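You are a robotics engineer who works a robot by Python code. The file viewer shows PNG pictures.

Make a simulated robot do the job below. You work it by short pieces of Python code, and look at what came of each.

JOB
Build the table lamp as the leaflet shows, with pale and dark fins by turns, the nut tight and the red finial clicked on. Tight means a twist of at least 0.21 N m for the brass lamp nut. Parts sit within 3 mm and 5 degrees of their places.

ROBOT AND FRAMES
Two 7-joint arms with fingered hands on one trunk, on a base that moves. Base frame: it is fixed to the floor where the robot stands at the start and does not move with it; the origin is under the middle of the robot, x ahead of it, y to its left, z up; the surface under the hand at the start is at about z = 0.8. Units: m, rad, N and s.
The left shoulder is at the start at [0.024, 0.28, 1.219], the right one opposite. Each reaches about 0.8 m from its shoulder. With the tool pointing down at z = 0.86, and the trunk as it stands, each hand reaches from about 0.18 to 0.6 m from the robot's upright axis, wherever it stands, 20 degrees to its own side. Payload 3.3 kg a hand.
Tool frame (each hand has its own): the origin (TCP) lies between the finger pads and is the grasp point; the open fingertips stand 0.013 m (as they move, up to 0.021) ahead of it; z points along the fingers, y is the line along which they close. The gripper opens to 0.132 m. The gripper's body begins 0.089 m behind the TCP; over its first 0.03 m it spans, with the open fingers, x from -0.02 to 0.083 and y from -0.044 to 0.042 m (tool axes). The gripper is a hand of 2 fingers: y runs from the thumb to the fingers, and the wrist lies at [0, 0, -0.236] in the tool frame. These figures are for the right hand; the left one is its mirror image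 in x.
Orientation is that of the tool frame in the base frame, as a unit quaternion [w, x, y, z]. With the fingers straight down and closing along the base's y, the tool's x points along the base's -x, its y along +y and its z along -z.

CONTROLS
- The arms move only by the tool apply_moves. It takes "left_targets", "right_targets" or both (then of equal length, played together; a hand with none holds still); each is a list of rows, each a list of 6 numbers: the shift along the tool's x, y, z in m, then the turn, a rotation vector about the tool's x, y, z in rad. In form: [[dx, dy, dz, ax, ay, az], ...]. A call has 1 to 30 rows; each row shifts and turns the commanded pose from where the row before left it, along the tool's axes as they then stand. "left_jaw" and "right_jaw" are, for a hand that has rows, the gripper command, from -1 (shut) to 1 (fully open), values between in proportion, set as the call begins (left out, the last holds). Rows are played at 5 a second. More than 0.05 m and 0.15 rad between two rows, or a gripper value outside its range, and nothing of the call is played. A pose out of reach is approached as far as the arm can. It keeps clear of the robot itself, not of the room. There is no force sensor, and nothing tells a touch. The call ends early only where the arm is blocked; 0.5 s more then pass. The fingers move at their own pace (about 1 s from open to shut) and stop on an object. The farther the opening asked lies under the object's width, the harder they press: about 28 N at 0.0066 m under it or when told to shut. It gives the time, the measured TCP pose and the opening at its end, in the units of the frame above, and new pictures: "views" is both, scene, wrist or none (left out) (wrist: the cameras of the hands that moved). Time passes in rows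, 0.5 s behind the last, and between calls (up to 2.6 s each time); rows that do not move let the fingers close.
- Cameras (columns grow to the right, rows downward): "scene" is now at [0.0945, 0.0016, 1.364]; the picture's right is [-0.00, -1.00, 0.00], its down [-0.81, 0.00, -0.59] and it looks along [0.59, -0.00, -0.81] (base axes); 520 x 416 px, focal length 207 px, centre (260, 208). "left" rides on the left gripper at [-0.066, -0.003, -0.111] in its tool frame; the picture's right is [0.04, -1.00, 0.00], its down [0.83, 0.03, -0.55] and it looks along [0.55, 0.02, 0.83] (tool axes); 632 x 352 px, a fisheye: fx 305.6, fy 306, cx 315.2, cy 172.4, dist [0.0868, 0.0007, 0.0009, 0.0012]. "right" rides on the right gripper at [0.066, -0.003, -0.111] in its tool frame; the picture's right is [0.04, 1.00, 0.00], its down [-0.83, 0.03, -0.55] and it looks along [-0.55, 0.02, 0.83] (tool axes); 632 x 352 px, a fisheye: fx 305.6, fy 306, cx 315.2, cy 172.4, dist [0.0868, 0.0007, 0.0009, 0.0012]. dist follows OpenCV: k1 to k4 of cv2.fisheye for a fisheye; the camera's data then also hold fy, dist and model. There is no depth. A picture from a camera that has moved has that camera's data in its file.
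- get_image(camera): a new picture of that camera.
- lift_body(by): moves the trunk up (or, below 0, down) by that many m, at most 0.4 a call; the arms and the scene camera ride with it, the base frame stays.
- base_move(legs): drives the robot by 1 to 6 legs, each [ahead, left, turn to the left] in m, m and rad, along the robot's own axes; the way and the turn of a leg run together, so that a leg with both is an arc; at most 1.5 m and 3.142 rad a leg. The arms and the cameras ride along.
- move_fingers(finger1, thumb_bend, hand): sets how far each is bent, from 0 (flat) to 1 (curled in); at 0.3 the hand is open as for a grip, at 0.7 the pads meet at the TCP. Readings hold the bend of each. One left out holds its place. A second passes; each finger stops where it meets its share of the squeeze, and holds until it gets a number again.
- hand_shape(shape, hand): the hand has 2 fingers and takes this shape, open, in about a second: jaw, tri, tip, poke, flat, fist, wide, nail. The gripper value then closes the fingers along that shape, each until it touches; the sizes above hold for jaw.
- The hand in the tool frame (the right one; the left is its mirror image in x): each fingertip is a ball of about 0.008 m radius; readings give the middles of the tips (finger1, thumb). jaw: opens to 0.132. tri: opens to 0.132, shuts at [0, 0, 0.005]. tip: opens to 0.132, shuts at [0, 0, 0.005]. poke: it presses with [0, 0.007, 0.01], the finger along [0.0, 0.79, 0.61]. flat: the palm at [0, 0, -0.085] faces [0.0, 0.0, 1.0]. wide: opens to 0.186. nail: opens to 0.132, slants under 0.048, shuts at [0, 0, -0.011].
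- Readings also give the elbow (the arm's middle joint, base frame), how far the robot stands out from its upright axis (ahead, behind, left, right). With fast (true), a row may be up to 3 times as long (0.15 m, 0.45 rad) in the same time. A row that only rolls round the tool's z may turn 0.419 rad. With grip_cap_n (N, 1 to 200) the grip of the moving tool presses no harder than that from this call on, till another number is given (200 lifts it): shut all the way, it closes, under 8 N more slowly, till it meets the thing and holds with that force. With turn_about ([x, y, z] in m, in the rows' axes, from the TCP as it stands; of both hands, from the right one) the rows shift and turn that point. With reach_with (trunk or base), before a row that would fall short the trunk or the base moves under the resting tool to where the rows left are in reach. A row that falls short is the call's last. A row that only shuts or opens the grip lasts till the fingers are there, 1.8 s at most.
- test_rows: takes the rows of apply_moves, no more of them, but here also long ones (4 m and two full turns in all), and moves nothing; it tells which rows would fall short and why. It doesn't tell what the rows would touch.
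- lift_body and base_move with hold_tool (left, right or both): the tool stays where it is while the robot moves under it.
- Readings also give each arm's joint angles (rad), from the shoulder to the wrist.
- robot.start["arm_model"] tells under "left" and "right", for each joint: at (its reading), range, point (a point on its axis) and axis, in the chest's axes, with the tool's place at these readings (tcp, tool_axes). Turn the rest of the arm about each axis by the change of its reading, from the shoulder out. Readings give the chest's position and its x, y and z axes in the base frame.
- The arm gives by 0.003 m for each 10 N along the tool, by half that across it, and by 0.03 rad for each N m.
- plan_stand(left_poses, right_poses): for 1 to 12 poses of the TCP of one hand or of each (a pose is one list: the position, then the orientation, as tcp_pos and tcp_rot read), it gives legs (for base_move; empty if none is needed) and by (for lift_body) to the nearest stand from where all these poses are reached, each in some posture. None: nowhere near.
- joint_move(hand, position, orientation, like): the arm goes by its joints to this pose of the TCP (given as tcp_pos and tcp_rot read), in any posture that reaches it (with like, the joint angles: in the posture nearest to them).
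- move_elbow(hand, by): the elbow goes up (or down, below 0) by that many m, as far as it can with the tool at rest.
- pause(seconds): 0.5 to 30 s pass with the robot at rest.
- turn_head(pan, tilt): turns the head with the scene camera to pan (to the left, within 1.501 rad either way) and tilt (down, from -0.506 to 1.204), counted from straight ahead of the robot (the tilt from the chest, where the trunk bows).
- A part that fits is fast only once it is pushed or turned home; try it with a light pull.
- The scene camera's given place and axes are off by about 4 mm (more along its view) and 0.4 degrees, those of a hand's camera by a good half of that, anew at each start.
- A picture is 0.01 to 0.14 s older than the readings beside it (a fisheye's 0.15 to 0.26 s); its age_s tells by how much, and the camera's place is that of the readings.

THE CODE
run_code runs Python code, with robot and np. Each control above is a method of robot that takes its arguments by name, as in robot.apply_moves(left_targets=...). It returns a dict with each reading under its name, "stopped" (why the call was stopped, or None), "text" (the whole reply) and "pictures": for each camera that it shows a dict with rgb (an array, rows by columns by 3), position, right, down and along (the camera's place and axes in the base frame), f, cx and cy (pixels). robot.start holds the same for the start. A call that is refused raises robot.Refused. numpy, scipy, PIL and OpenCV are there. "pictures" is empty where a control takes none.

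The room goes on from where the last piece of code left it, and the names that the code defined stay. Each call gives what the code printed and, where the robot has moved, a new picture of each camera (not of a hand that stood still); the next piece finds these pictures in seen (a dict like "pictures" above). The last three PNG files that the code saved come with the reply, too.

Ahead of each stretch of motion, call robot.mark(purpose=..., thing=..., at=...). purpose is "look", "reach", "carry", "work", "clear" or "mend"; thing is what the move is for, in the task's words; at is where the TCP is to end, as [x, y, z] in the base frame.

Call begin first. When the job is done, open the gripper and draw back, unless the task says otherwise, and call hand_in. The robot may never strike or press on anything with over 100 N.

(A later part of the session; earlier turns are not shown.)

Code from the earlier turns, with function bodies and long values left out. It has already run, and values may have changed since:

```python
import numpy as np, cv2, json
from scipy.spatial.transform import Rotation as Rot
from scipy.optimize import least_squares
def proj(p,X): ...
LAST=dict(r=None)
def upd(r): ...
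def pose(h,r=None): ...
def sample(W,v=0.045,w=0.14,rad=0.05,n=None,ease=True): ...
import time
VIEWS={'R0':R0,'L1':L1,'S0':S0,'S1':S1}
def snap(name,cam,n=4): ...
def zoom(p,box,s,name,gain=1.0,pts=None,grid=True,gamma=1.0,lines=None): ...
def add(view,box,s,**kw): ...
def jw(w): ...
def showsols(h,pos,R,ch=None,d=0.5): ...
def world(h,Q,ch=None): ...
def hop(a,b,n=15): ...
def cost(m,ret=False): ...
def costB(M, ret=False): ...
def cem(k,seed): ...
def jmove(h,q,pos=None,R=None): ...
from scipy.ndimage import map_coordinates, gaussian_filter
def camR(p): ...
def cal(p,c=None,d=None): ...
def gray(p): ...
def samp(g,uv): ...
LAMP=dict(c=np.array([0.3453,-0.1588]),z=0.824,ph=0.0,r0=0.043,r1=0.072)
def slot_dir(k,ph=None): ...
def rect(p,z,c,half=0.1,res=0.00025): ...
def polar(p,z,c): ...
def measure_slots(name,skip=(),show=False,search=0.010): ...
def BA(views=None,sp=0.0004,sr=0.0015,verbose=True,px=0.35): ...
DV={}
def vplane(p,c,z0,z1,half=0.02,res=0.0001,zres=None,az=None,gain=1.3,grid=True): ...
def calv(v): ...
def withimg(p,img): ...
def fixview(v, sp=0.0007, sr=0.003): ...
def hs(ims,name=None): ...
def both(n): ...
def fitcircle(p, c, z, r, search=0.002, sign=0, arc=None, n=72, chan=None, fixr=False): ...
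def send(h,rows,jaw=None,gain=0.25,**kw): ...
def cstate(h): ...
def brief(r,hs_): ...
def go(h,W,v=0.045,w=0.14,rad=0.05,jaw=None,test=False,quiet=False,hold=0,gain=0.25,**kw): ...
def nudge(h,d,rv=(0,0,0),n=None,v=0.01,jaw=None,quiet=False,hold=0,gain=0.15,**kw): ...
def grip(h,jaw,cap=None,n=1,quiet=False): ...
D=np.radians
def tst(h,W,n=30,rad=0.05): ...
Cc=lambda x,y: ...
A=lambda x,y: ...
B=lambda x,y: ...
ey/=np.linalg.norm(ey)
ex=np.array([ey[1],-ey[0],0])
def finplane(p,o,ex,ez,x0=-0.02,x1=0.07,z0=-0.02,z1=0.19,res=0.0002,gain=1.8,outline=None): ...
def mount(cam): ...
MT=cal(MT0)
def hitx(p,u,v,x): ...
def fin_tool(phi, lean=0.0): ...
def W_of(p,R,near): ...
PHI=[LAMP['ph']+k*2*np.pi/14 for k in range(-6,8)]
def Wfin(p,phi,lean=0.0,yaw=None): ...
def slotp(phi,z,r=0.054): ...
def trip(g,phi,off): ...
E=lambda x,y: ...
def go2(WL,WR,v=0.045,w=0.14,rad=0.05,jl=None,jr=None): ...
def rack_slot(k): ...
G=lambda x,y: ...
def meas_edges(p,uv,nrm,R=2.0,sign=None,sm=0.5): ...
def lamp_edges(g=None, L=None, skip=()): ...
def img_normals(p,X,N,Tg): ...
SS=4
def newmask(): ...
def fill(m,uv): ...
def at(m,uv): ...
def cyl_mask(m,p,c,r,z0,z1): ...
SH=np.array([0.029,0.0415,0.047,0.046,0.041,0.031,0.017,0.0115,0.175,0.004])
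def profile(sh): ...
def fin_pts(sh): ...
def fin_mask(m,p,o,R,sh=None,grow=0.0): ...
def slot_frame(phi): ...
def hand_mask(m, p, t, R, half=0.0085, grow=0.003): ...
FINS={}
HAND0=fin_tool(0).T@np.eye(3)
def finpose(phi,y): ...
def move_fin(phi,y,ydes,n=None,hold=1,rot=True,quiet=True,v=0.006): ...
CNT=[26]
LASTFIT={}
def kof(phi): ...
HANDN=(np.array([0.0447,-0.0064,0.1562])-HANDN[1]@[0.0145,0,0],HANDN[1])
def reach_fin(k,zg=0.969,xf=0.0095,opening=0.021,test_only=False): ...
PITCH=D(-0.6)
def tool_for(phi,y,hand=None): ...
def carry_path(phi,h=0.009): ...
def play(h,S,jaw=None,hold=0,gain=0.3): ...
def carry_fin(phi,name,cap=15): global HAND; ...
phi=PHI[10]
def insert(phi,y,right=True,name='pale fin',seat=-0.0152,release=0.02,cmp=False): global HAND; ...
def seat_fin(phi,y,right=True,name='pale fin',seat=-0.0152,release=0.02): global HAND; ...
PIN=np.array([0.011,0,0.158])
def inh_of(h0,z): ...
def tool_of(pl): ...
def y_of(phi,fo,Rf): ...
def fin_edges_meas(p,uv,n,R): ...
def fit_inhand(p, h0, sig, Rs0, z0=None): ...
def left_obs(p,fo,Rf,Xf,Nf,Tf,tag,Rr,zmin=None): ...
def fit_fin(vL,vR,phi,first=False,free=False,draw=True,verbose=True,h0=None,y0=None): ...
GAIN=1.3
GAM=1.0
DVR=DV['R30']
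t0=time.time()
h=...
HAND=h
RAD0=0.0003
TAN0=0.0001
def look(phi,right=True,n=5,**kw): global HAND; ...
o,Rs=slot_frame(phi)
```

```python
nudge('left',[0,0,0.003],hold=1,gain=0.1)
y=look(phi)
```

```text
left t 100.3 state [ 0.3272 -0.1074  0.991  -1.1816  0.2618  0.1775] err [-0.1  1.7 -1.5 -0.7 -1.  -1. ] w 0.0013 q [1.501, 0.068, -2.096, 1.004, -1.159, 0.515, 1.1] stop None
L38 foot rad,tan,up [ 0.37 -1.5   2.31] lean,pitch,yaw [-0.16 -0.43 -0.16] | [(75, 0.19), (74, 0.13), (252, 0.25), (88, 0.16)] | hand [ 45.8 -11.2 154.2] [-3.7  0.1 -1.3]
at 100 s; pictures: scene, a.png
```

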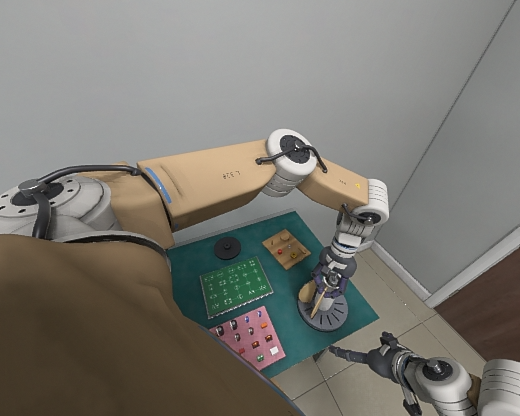

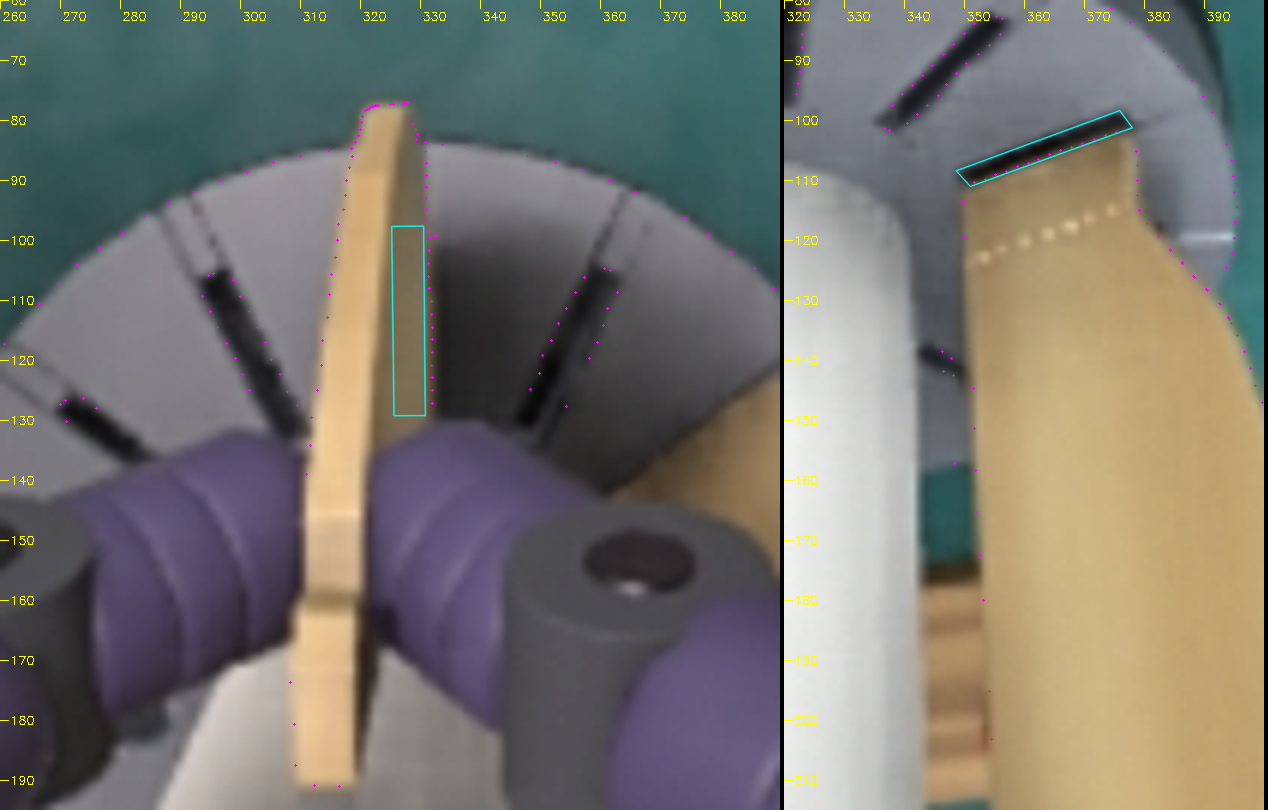

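```python
print([VIEWS['L38'][k] for k in ('age_s','position')])
y=look(phi,draw=False)
r=upd(robot.pause(seconds=0.5)); brief(r,['left'])
y=look(phi)
print([VIEWS[LASTFIT['vL']][k] for k in ('age_s','position')])
```

```text
[0.208, array([ 0.325 , -0.0761,  1.1178])]
L39 foot rad,tan,up [ 0.35 -1.5   2.32] lean,pitch,yaw [-0.16 -0.42 -0.15] | [(74, 0.21), (68, 0.14), (251, 0.25), (86, 0.16)] | hand [ 45.8 -11.2 154.2] [-3.7  0.1 -1.3]
left t 100.8 state [ 0.3271 -0.1074  0.991  -1.1816  0.2618  0.1775] err [-0.1  1.7 -1.5 -0.7 -1.  -1. ] w 0.0013 q [1.501, 0.066, -2.096, 1.002, -1.159, 0.517, 1.1] stop None
L40 foot rad,tan,up [ 0.13 -1.52  4.04] lean,pitch,yaw [-0.2  -0.35 -0.51] | [(72, 0.19), (74, 0.1), (252, 0.25), (86, 0.18)] | hand [ 45.9 -10.8 154.5] [-3.5  0.1 -1.5]
[0.184, array([ 0.3249, -0.0762,  1.1179])]
at 101 s; pictures: scene, a.png
```

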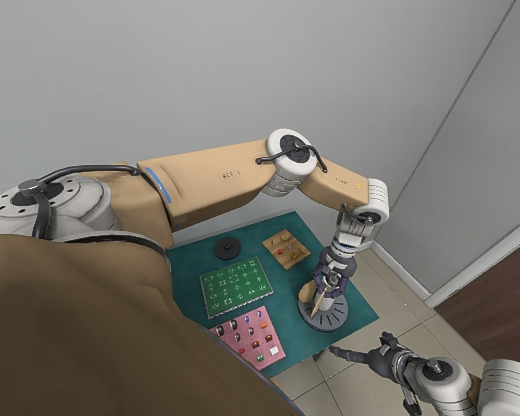

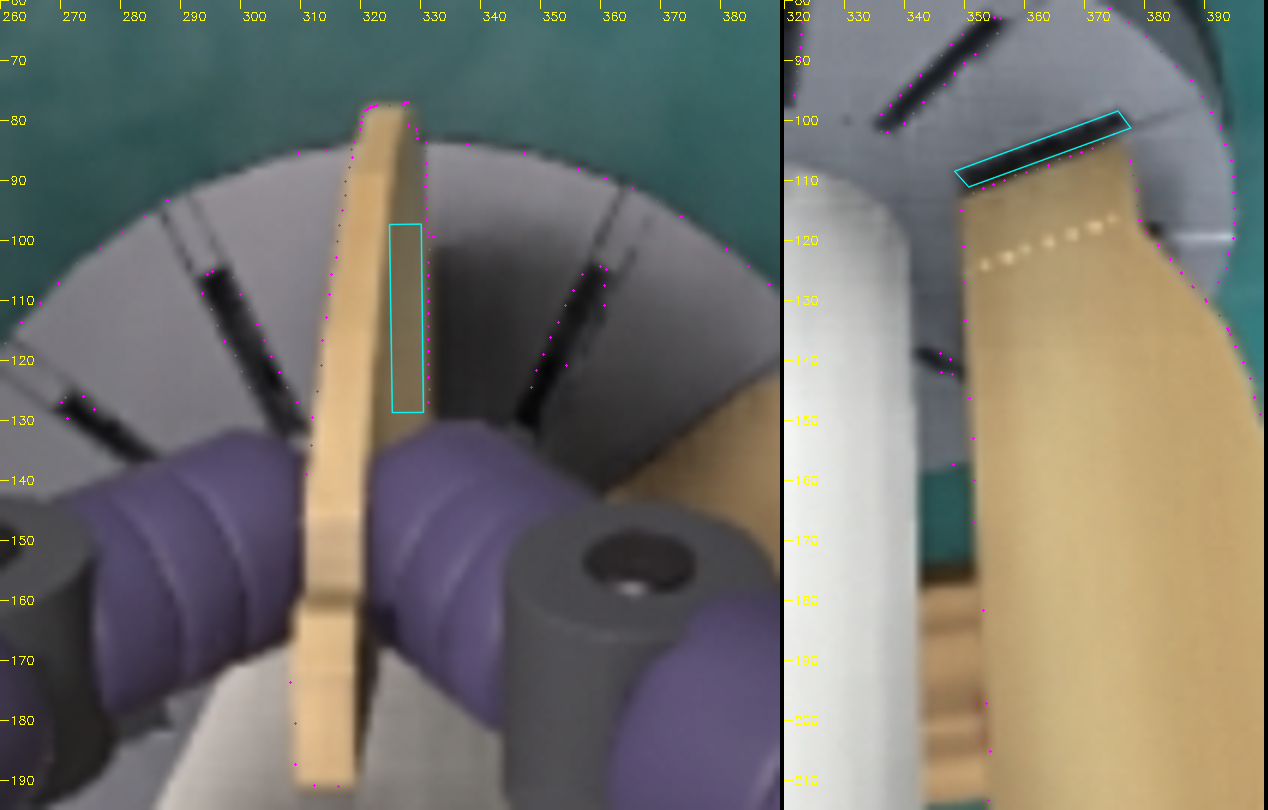

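```python
def move_fin(phi,y,ydes,n=None,hold=3,rot=True,quiet=True,v=0.006):
    ydes=np.array(ydes,float)
    if not rot: ydes[3:]=y[3:]
    o1,R1=finpose(phi,y); o2,R2=finpose(phi,ydes); dR=R2@R1.T; t=pose('left')[0]
    d=o2+dR@(t-o1)-t; rv=Rot.from_matrix(dR).as_rotvec()
    n=n or max(1,int(np.ceil(max(np.linalg.norm(d)/v,np.linalg.norm(rv)/0.03))))
    return nudge('left',d,rv,n=n,hold=hold,quiet=quiet,gain=0.1)
robot.mark(purpose="carry", thing="pale fin", at=[float(x) for x in pose('left')[0]-[0,0,0.018]])
move_fin(phi,y,[RAD0,TAN0,0.003,0,0,0],rot=False,quiet=False); y=look(phi)
```

```text
left t 101.7 state [ 0.3255 -0.1079  0.9909 -1.1861  0.2638  0.1758] err [-0.2  1.5 -0.4  0.5 -1.5 -5.6] w 0.0013 q [1.499, 0.061, -2.098, 0.997, -1.159, 0.518, 1.1] stop None
L41 foot rad,tan,up [0.15 0.34 3.57] lean,pitch,yaw [-0.12 -0.31 -0.47] | [(73, 0.17), (67, 0.13), (253, 0.24), (84, 0.18)] | hand [ 46.  -10.7 154.4] [-3.5  0.2 -1.4]
at 102 s; pictures: scene, a.png
```

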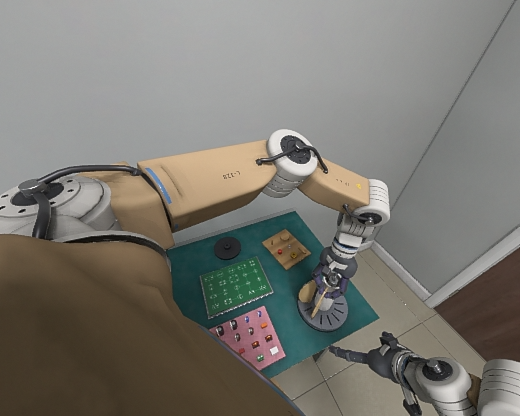

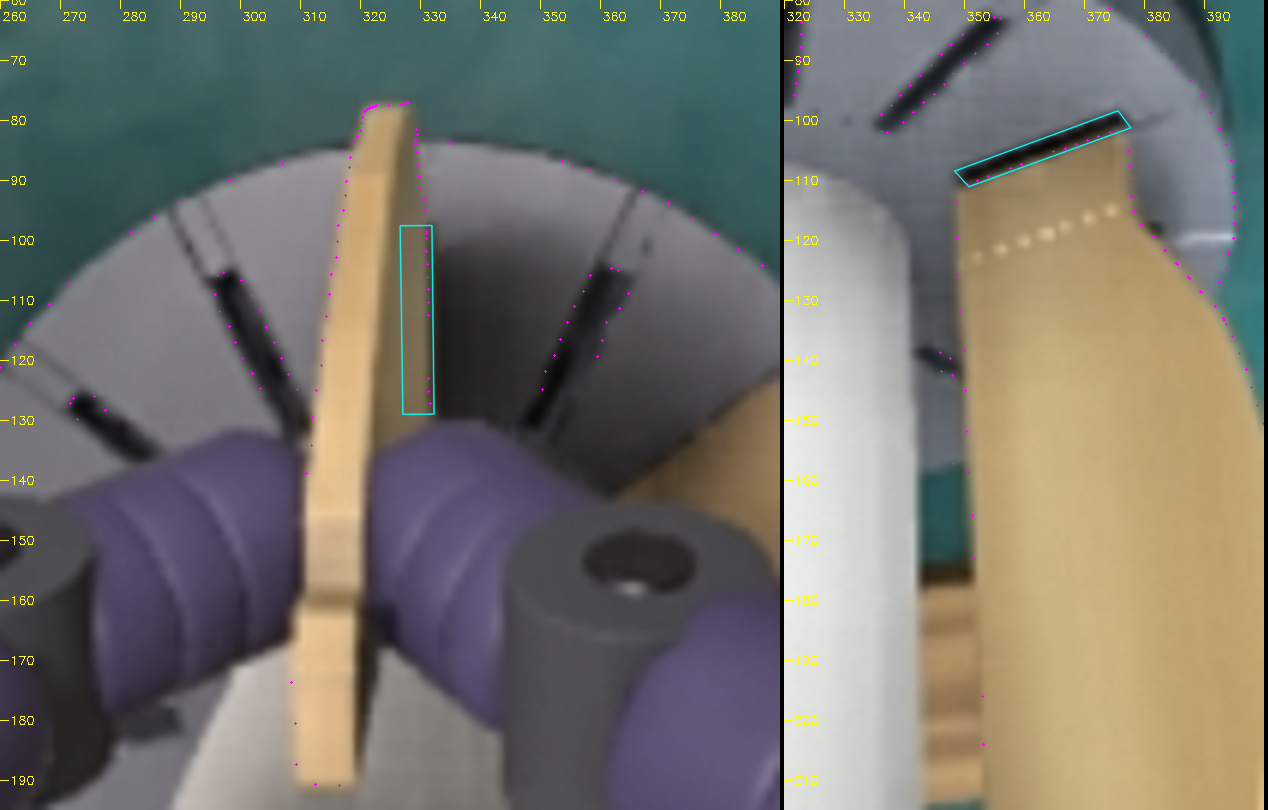

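```python
def enter(phi,y,right=True):
    move_fin(phi,y,[RAD0,TAN0,-0.0025,0,0,0],rot=False,v=0.003); y=look(phi,right)
    return y,(y[2]<-0.0006 and abs(y[1])<0.0012)
def seat_fin(phi,y,right=True,name='pale fin',seat=-0.0152,release=0.02):
    yd=np.r_[RAD0*0.5+y[0]*0.5,y[1]*0.5,seat,y[3:]]
    if abs(y[3])>D(0.4): yd[3]=0
    move_fin(phi,y,yd,v=0.004,hold=2,quiet=False); y=look(phi,right)
    if y[2]>seat+0.003: print('not seated'); return y,False
    robot.mark(purpose="clear", thing=name, at=[float(x) for x in np.r_[pose('left')[0][:2],1.075]])
    grip('left',jw(release),quiet=True); y=look(phi,right,free=True); FINS[kof(phi)]=y; return y,True
y,ok=enter(phi,y)
if ok: y,ok=seat_fin(phi,y)
print(ok)
```

```text
L42 foot rad,tan,up [ 0.73  0.73 -2.9 ] lean,pitch,yaw [ 0.27 -0.79 -0.92] | [(74, 0.16), (55, 0.12), (251, 0.23), (74, 0.2)] | hand [ 45.  -10.  155.2] [-3.3 -0.3 -1.9]
left t 104.3 state [ 0.3278 -0.1105  0.9734 -1.1816  0.2629  0.1792] err [ 1.5 -1.3  0.7  0.4  1.   0.3] w 0.0013 q [1.457, 0.033, -2.129, 0.925, -1.133, 0.532, 1.072] stop None
L43 foot rad,tan,up [  0.63   1.38 -13.95] lean,pitch,yaw [ 0.88 -1.05 -1.15] | [(72, 0.23), (52, 0.14), (249, 0.25), (60, 0.15)] | hand [ 44.3  -8.7 155.5] [-2.8 -0.6 -2.2]
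L44 foot rad,tan,up [  0.51   0.82 -14.64] lean,pitch,yaw [-0.16 -0.68 -0.93] | [(71, 0.18), (57, 0.12), (248, 0.24), (62, 0.21)] | hand [ 44.6  -9.4 155.4] [-3.7 -0.2 -1.9]
True
at 105 s; pictures: scene, left, a.png
```

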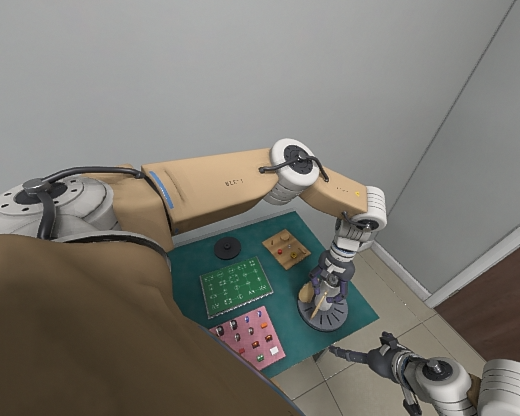

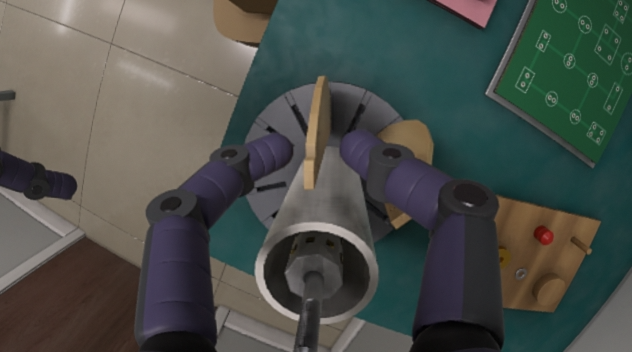

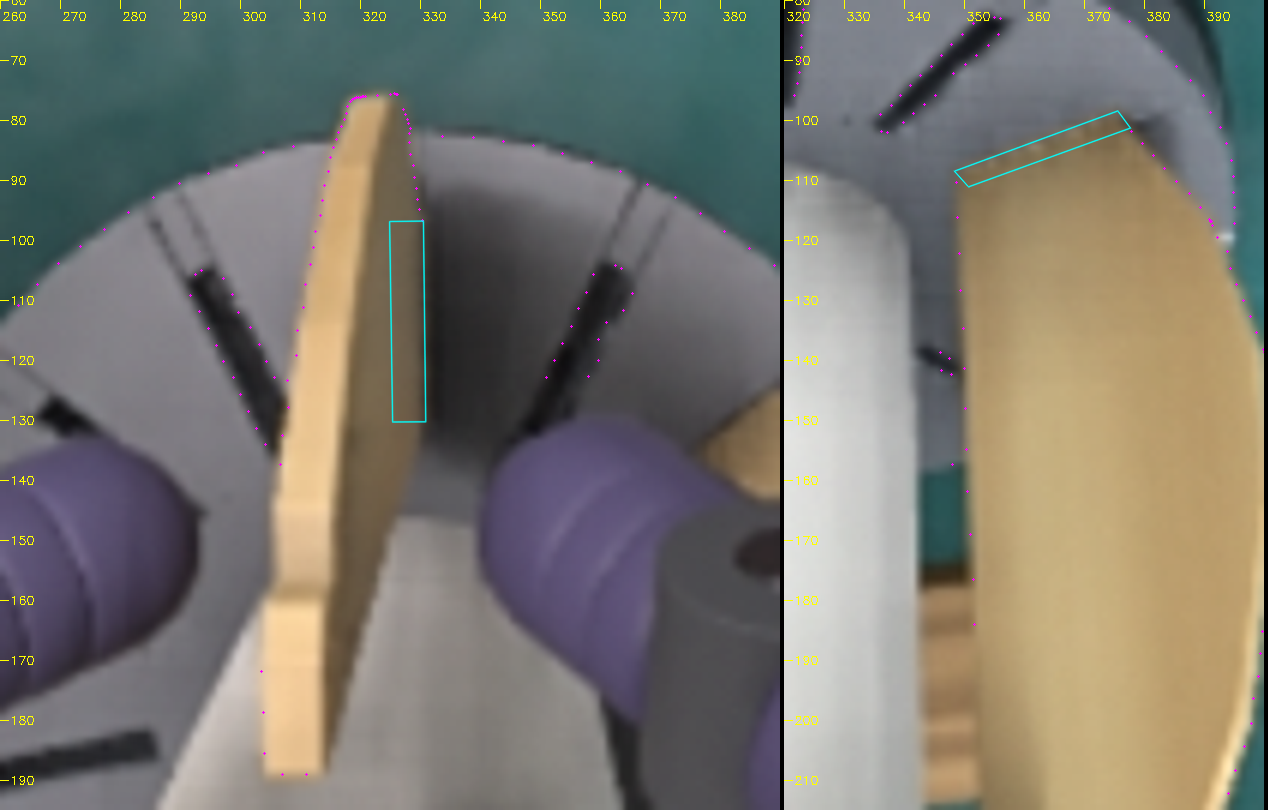

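```python
def mkhand(foot,rot):
    R=HAND0@Rot.from_rotvec(D(rot)).as_matrix(); return (np.array(foot)*1e-3-R@[0.014,0,0],R)
HANDN=mkhand([45.2,-8.5,155.3],[-3.1,0.2,-1.1])
def seat_fin(phi,y,right=True,name='pale fin',seat=-0.0155,release=0.02):
    nudge('left',[0,0,seat-y[2]],v=0.0045,hold=2,gain=0.0); y=look(phi,right)
    if y[2]>seat+0.003: print('not seated'); return y,False
    robot.mark(purpose="clear", thing=name, at=[float(x) for x in np.r_[pose('left')[0][:2],1.075]])
    grip('left',jw(release),quiet=True); y=look(phi,right,free=True); FINS[kof(phi)]=y; return y,True
def carry_fin(phi,name,cap=15,right=True):
    global HAND
    HAND=HANDN; W,rad,e=carry_path(phi)
    if not go('left',W+[e,e-[0,0,0.024,0,0,0]],rad=rad+[0.001],test=True): return None
    grip('left',-1,cap,quiet=True)
    robot.mark(purpose="carry", thing=name, at=[float(x) for x in e[:3]-[0,0,0.023]])
    dz=np.array([0,0,1.0,0,0,0])
    S=sample([cstate('left')]+W+[e+dz*0.02],rad=rad); S=np.vstack([S,e+dz*0.008,e])
    if not play('left',S,hold=3): return None
    return look(phi,right,first=True)
def align(phi,y,right=True):
    big=abs(y[3])>D(0.6) or abs(y[5])>D(0.6) or abs(y[4]-PITCH)>D(0.8)
    move_fin(phi,y,[RAD0,TAN0,0.004,0,PITCH,0],rot=big); y=look(phi,right)
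    for i in range(3):
        if abs(y[1]-TAN0)<0.00055 and abs(y[0]-RAD0)<0.0009: return y,True
        move_fin(phi,y,[RAD0,TAN0,0.0033,0,PITCH,0],rot=False); y=look(phi,right)
    return y,(abs(y[1]-TAN0)<0.0007 and abs(y[0]-RAD0)<0.0011)
def insert(phi,y,right=True,name='pale fin',**kw):
    y,ok=align(phi,y,right)
    if not ok: print('not lined up'); return y,False
    y,ok=enter(phi,y,right)
    if not ok: print('did not enter'); return y,False
    return seat_fin(phi,y,right,name,**kw)
reach_fin('p3')
```

```text
24 rows every row is in reach
left t 111.3 state [ 0.7063  0.4381  0.9697 -3.1983 -0.0165 -0.2989] err [-0.7  2.7  0.7  0.5  0.6  1.4] w 0.0216 q [1.339, 2.335, -2.346, 1.862, -0.374, -0.258, -2.515] stop None
at 112 s; pictures: scene, left, b.png
```

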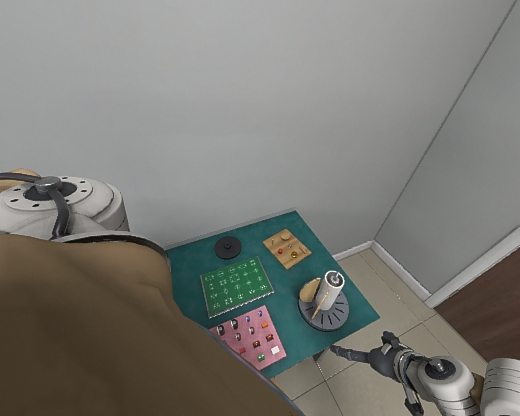

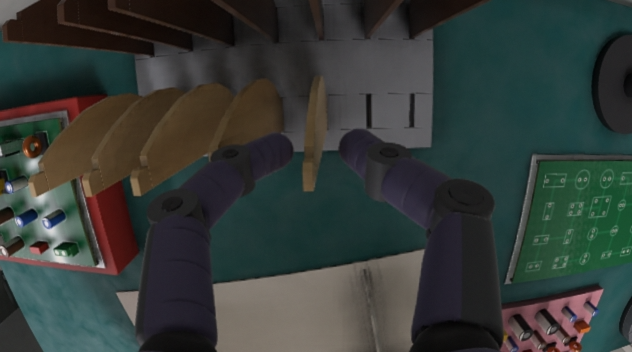

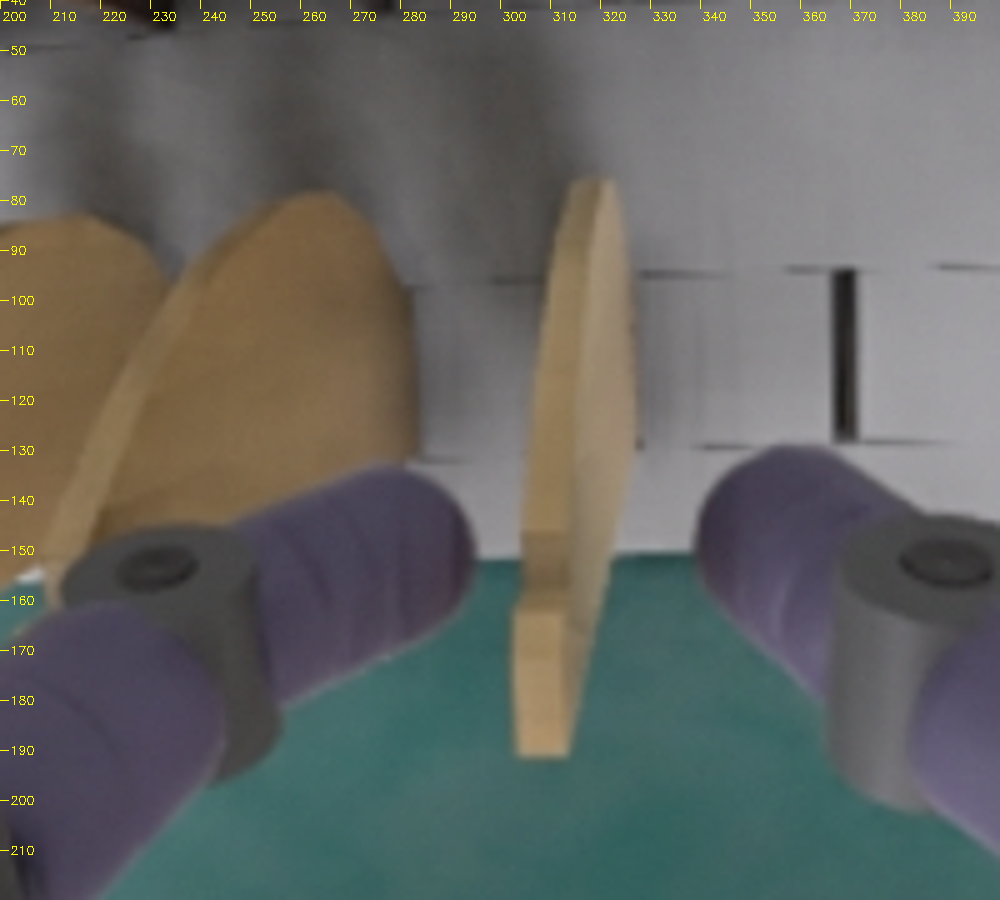

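```python
phi=PHI[12]; y=carry_fin(phi,'pale fin')
```

```text
34 rows every row is in reach
left t 126.3 state [ 0.2933 -0.1419  0.9961 -0.2786  0.035   0.3218] err [-2.2  0.5 -0.1  1.2  4.7  3.2] w 0.0007 q [1.492, 0.232, -1.993, 1.264, -0.915, 0.298, 2.121] stop None
L46 foot rad,tan,up [ 2.8  -0.62  9.07] lean,pitch,yaw [-0.57 -0.84  0.62] | [(67, 0.17), (74, 0.18), (219, 0.24), (87, 0.2)] | hand [ 46.7  -8.8 154. ] [-3.5  0.2 -1. ]
at 126 s; pictures: scene, left, a.png
```

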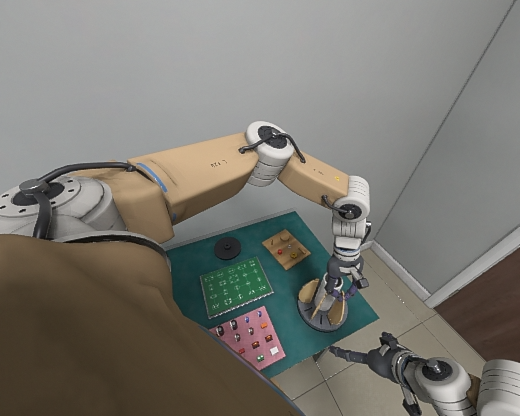

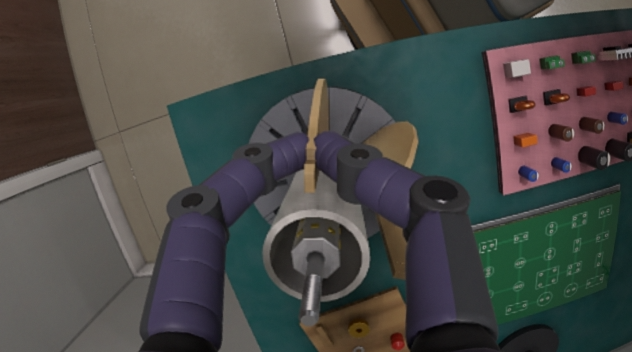

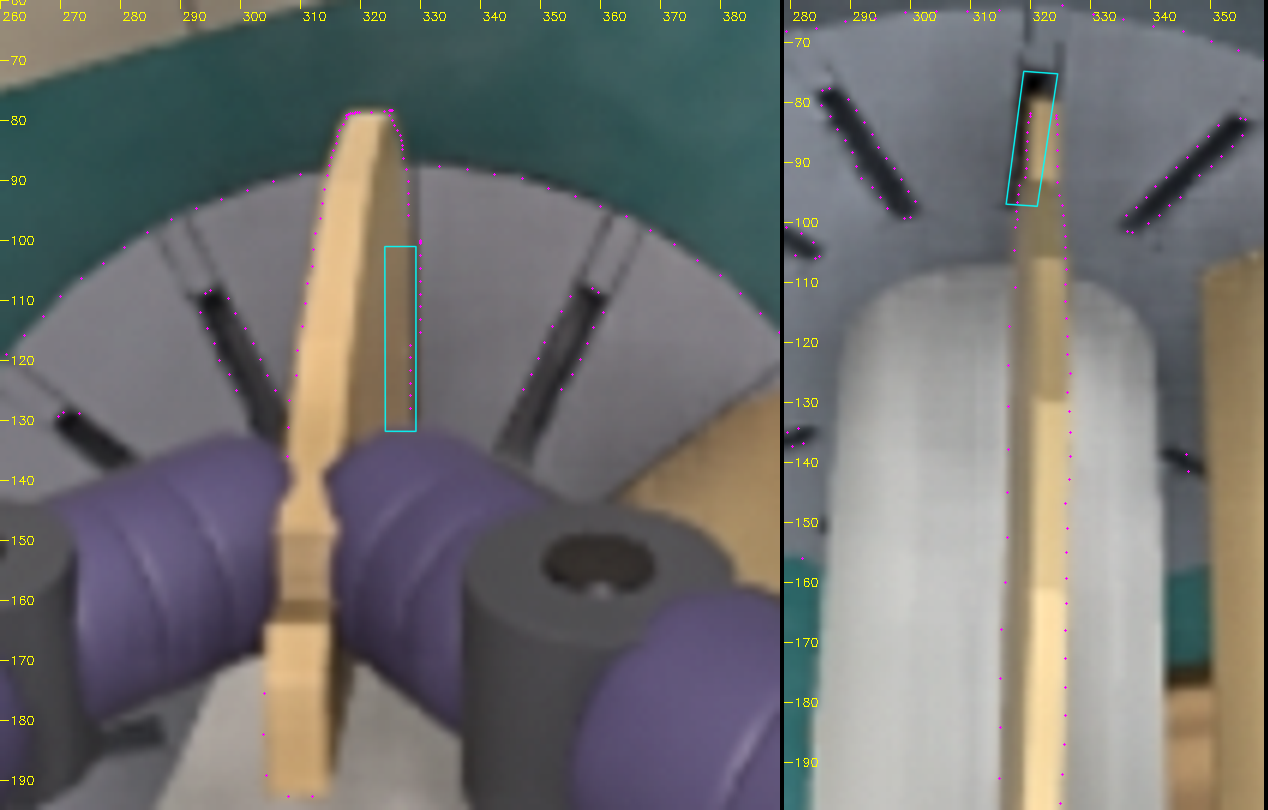

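```python
y,ok=insert(phi,y); print(ok)
```

```text
L47 foot rad,tan,up [-1.92  0.77  5.41] lean,pitch,yaw [-0.13 -0.61  0.05] | [(78, 0.19), (72, 0.15), (220, 0.24), (87, 0.2)] | hand [ 46.7  -8.6 154.4] [-3.4  0.1 -0.9]
L48 foot rad,tan,up [0.75 0.5  2.27] lean,pitch,yaw [-0.08 -0.78 -0.05] | [(72, 0.21), (72, 0.18), (220, 0.22), (86, 0.26)] | hand [ 46.6  -8.5 155. ] [-3.4 -0.  -1. ]
L49 foot rad,tan,up [ 0.5  -0.23 -2.62] lean,pitch,yaw [-0.06 -0.81 -0.09] | [(71, 0.19), (58, 0.13), (219, 0.22), (69, 0.2)] | hand [ 46.5  -8.8 154.8] [-3.5  0.  -1.1]
left t 130.3 state [ 0.2947 -0.141   0.9721 -0.2887  0.0278  0.3167] err [-0.5 -0.5  0.8  1.6 -0.4  3.2] w 0.0007 q [1.442, 0.22, -2.009, 1.218, -0.881, 0.276, 2.08] stop None
L50 foot rad,tan,up [  0.9   -0.26 -12.84] lean,pitch,yaw [-0.04 -0.96 -0.07] | [(68, 0.16), (57, 0.12), (218, 0.2), (63, 0.21)] | hand [ 46.2  -8.6 154.4] [-3.5 -0.2 -1.1]
L51 foot rad,tan,up [  0.92  -0.22 -12.91] lean,pitch,yaw [ 0.2  -1.33  0.14] | [(71, 0.19), (57, 0.11), (219, 0.19), (74, 0.17)] | hand [ 45.7  -8.1 152.3] [-3.2 -0.3 -0.9]
True
at 131 s; pictures: scene, left, a.png
```

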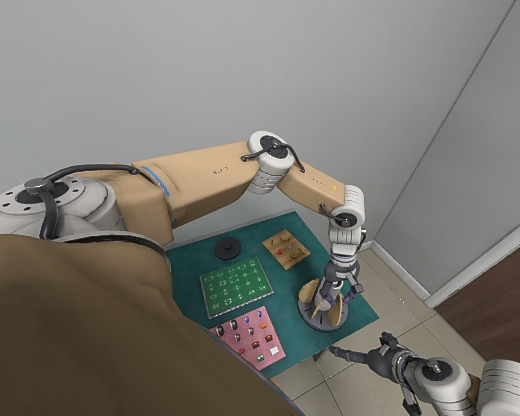

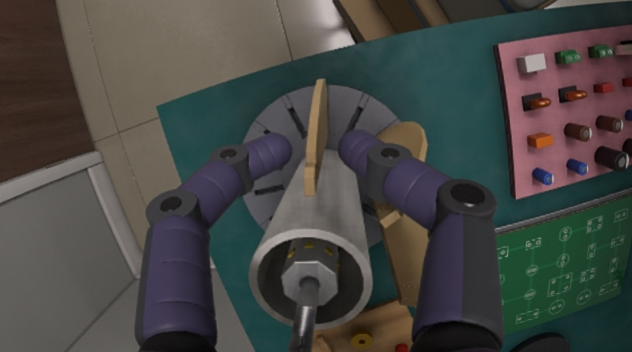

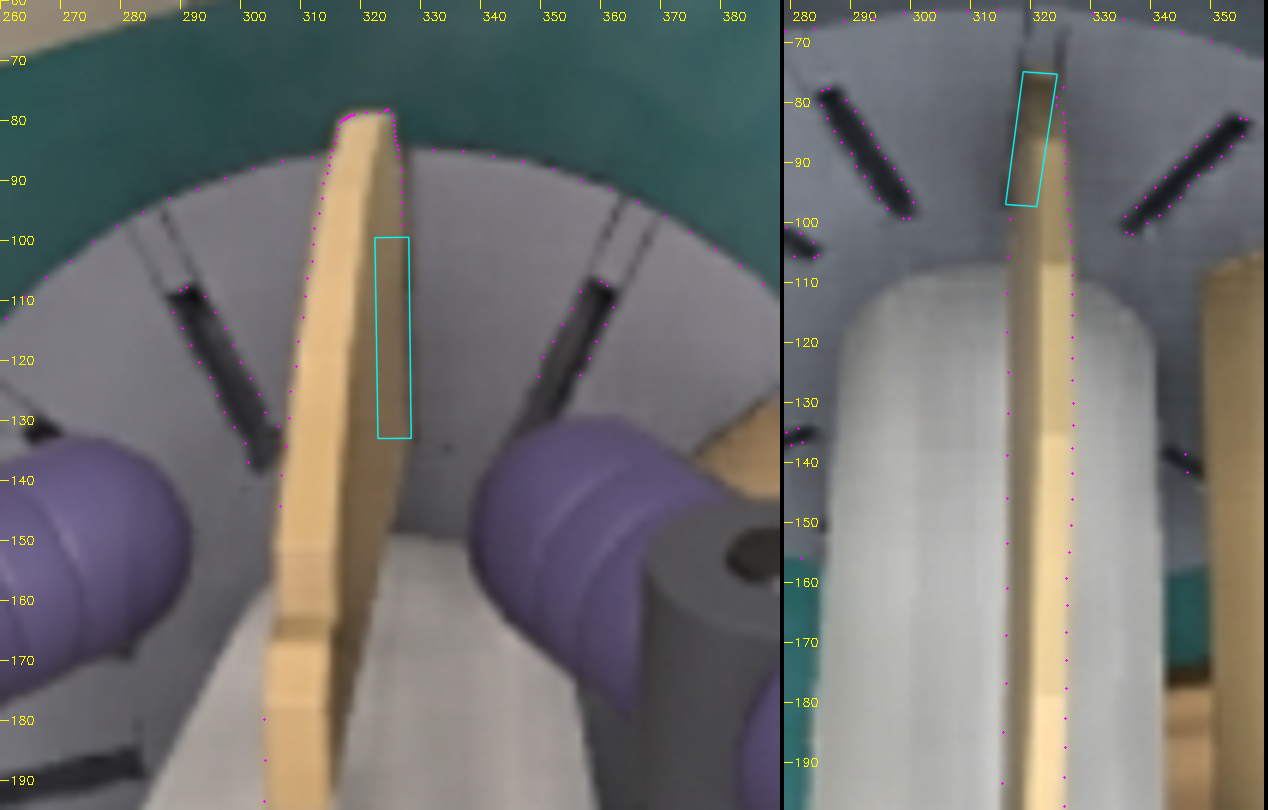

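```python
def show_tops(v,box=(230,240,400,320),name='b.png',s=9):
    p=calv(v); L=[]
    for k in range(14):
        if k in FINS:
            o,Rf=finpose(LAMP['ph']+k*2*np.pi/14,np.array([0.0007,0,-0.0144,0,D(-0.8),0])); Pf=profile(SH)[7:]
            L.append(proj(p,o+np.c_[Pf[:,0],np.zeros(len(Pf)),Pf[:,1]]@Rf.T))
    zoom(p,box,s,name,1.3,lines=L)
show_tops(LASTFIT['vR'],box=(270,245,400,310))
```

```text
at 131 s; pictures: b.png
```

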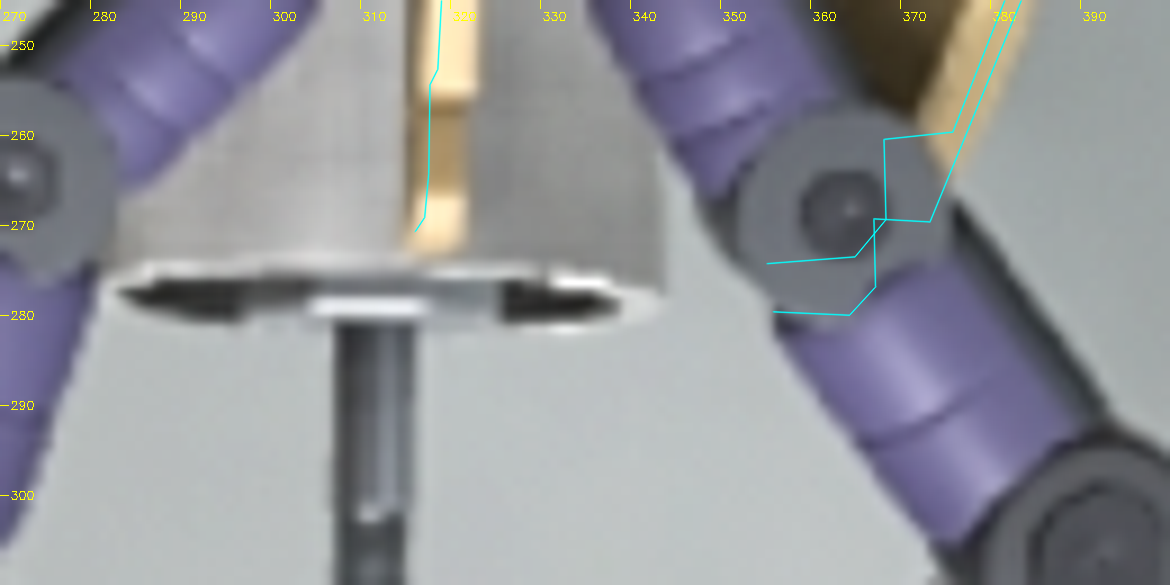

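```python
def facet_z(v,phi,rad):
    p=calv(v); o,Rs=slot_frame(phi); Pf=profile(SH); g=gray(p); out=[]
    for i in range(1,9):
        zs=np.arange(-0.03,0.2,0.0001); X=o+Rs@np.array([0.001+rad+Pf[i,0],0,0])+zs[:,None]*np.array([0,0,1]); uv=proj(p,X)
        yield i,zs,uv
for v,rad,up in (('R46',0.0028,0.009),('R48',0.0007,0.0023),('R49',0.0005,-0.0026),('R50',0.0009,-0.0128),('R51',0.0009,-0.0129)):
    p=calv(v); g=gray(p); Pf=profile(SH); res=[]
    for i,zs,uv in facet_z(v,phi,rad):
        I=samp(g,uv); G=np.abs(np.gradient(gaussian_filter(I,4))); m=np.abs(zs-(Pf[i,1]+up))<0.0045; j=np.where(m)[0][np.argmax(G[m])]
        res.append(round((zs[j]-Pf[i,1])*1e3,1))
    print(v,res,VIEWS[v.replace('R','L')]['tcp'][0])
for v in ('L29','L30','L43','L44','L50','L51'):
    p=calv(v); print(v,VIEWS[v]['tcp'][0],p['position'])
hs([zoom(VIEWS[v],(305,65,335,145),10,None,1.4) for v in ('R46','R48','R49','R50','R51')],'a.png');
```

```text
R46 [np.float64(7.5), np.float64(7.6), np.float64(7.2), np.float64(7.6), np.float64(7.0), np.float64(13.3), np.float64(11.8), np.float64(10.0)] [ 0.2933 -0.1419  0.9961]
R48 [np.float64(0.9), np.float64(1.2), np.float64(0.4), np.float64(0.2), np.float64(0.5), np.float64(6.1), np.float64(3.5), np.float64(3.6)] [ 0.295 -0.14   0.989]
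R49 [np.float64(-1.9), np.float64(-3.6), np.float64(-3.9), np.float64(-4.6), np.float64(-3.9), np.float64(1.9), np.float64(-6.4), np.float64(-1.4)] [ 0.2931 -0.1417  0.9835]
R50 [np.float64(-14.5), np.float64(-14.0), np.float64(-14.8), np.float64(-15.4), np.float64(-14.8), np.float64(-8.6), np.float64(-13.7), np.float64(-11.8)] [ 0.2947 -0.141   0.9721]
R51 [np.float64(-14.5), np.float64(-14.0), np.float64(-14.8), np.float64(-14.3), np.float64(-14.8), np.float64(-8.7), np.float64(-8.5), np.float64(-11.8)] [ 0.2957 -0.1409  0.9704]
L29 [ 0.3733 -0.1125  0.9746] [ 0.3937 -0.0911  1.1017]
L30 [ 0.3711 -0.1128  0.9726] [ 0.3926 -0.0913  1.0999]
L43 [ 0.3278 -0.1105  0.9734] [ 0.3256 -0.0781  1.1006]
L44 [ 0.3278 -0.1105  0.9735] [ 0.3251 -0.0783  1.1   ]
L50 [ 0.2947 -0.141   0.9721] [ 0.2699 -0.1226  1.1015]
L51 [ 0.2957 -0.1409  0.9704] [ 0.2712 -0.1226  1.0992]
at 131 s; pictures: a.png
```

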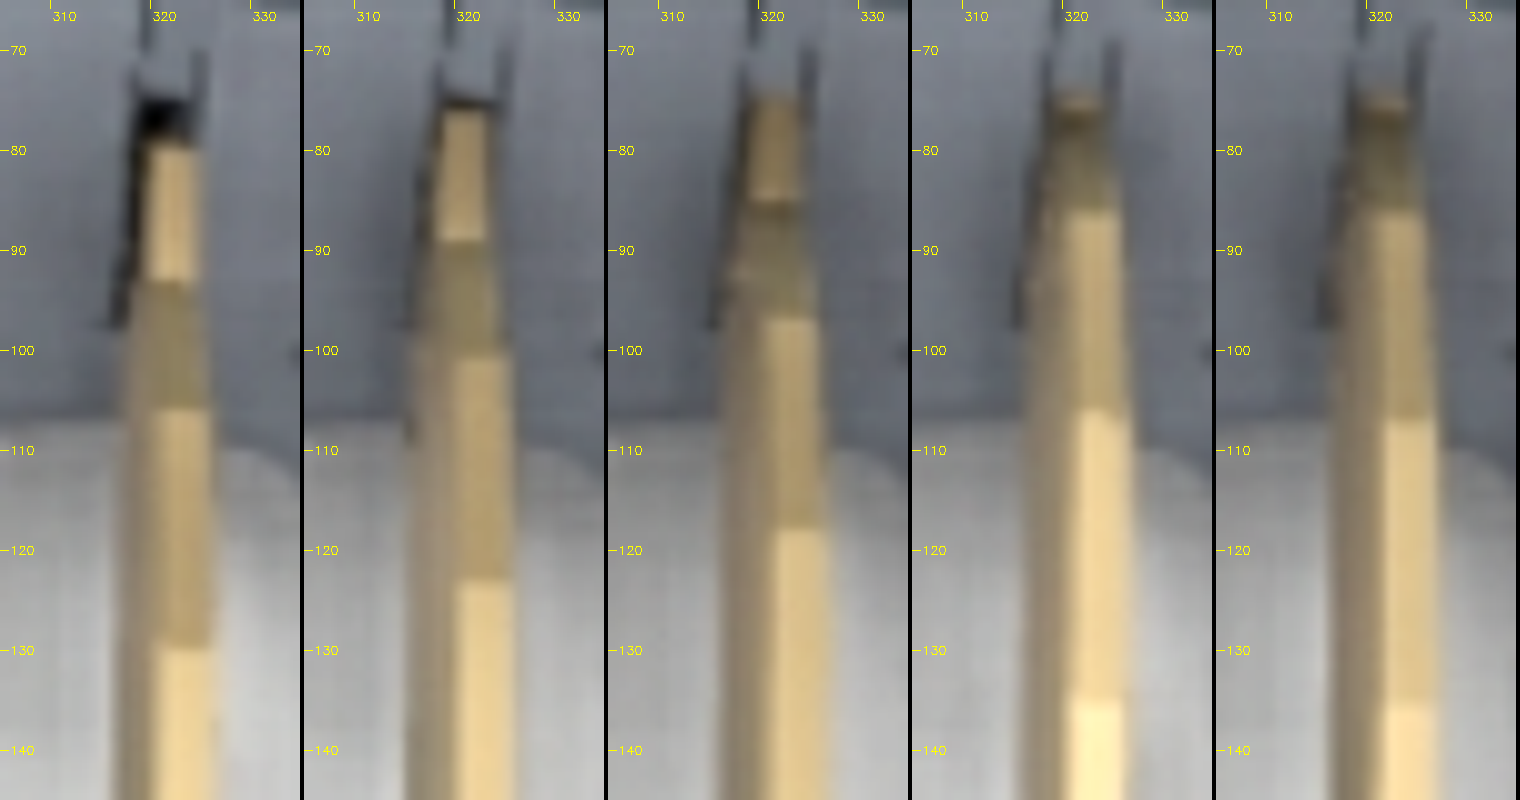

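```python
reach_fin('p4',xf=0.008)
R_=snap('Rx','right',3); DV['Rx']=DVR; measure_slots('Rx'); show_tops('Rx',box=(270,245,400,310),name='a.png')
```

```text
31 rows every row is in reach
left t 139.0 state [ 0.7103  0.4751  0.9682 -3.2003 -0.0228 -0.2987] err [ 2.5 -0.5 -0.8 -5.2  0.8 -1.5] w 0.0208 q [1.351, 2.368, -2.416, 1.754, -0.302, -0.152, -2.604] stop None
at 139 s; pictures: scene, left, b.png, a.png
```

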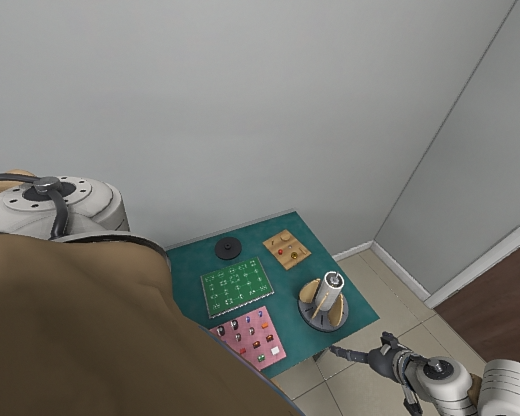

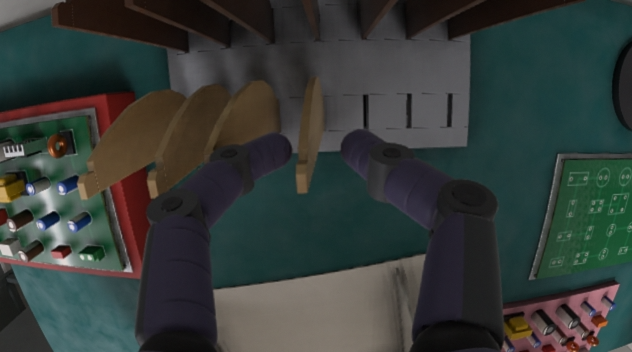

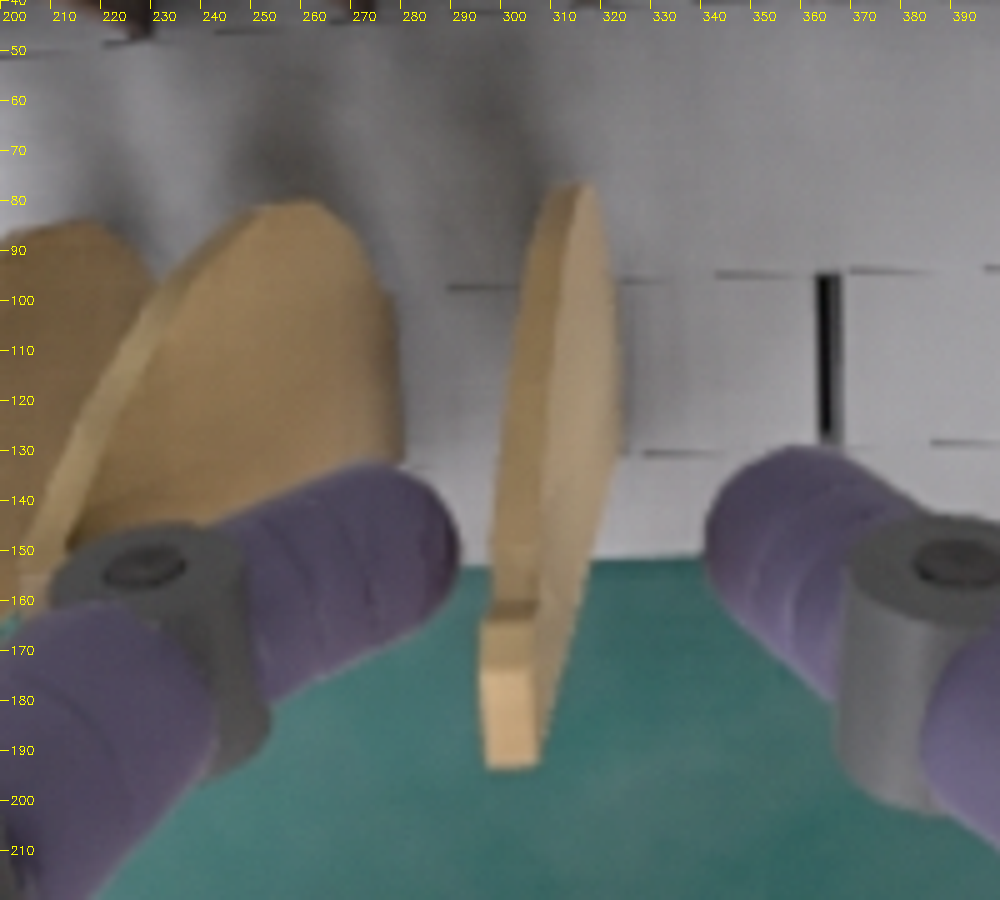

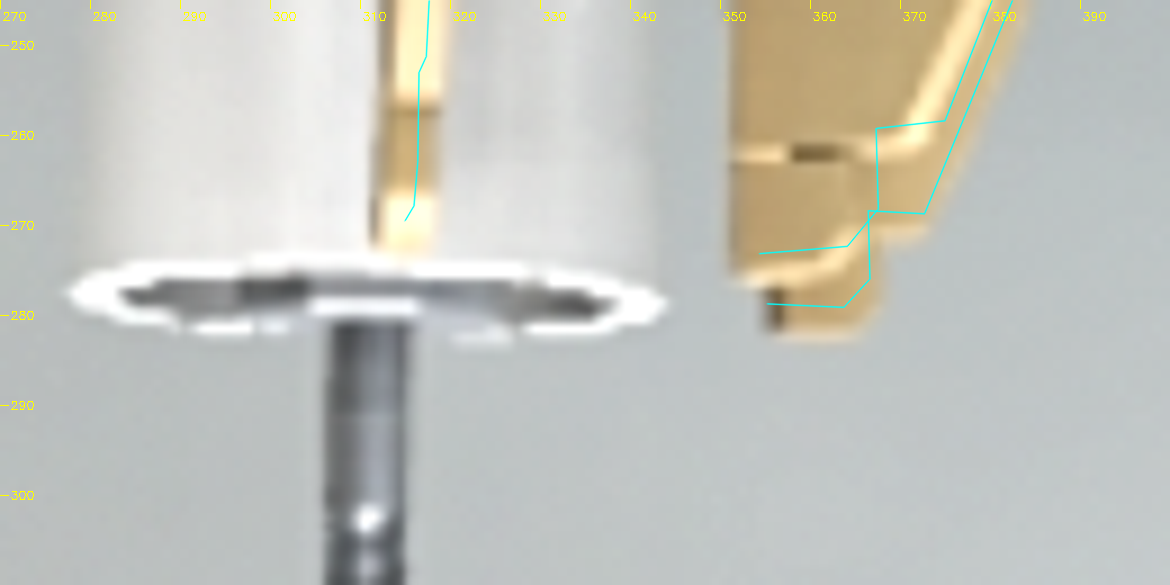

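```python
nudge('left',-0.003*ex+0.001*ey,quiet=True,gain=0)
phi=PHI[0]; y=carry_fin(phi,'pale fin')
```

```text
31 rows every row is in reach
left t 150.3 state [ 0.3039 -0.1876  0.9952 -5.6698 -0.2253  0.2258] err [ 1.7 -0.6 -1.   0.3  0.4 -2.4] w 0.0016 q [1.655, 0.164, -2.332, 1.436, -0.525, 0.084, -3.025] stop None
L53 foot rad,tan,up [ 1.38 -0.03  8.81] lean,pitch,yaw [ 0.49  0.28 -0.03] | [(76, 0.2), (79, 0.13), (111, 0.23), (86, 0.23)] | hand [ 44.1  -6.9 154.4] [-2.7  0.6 -1.2]
at 150 s; pictures: scene, left, a.png
```

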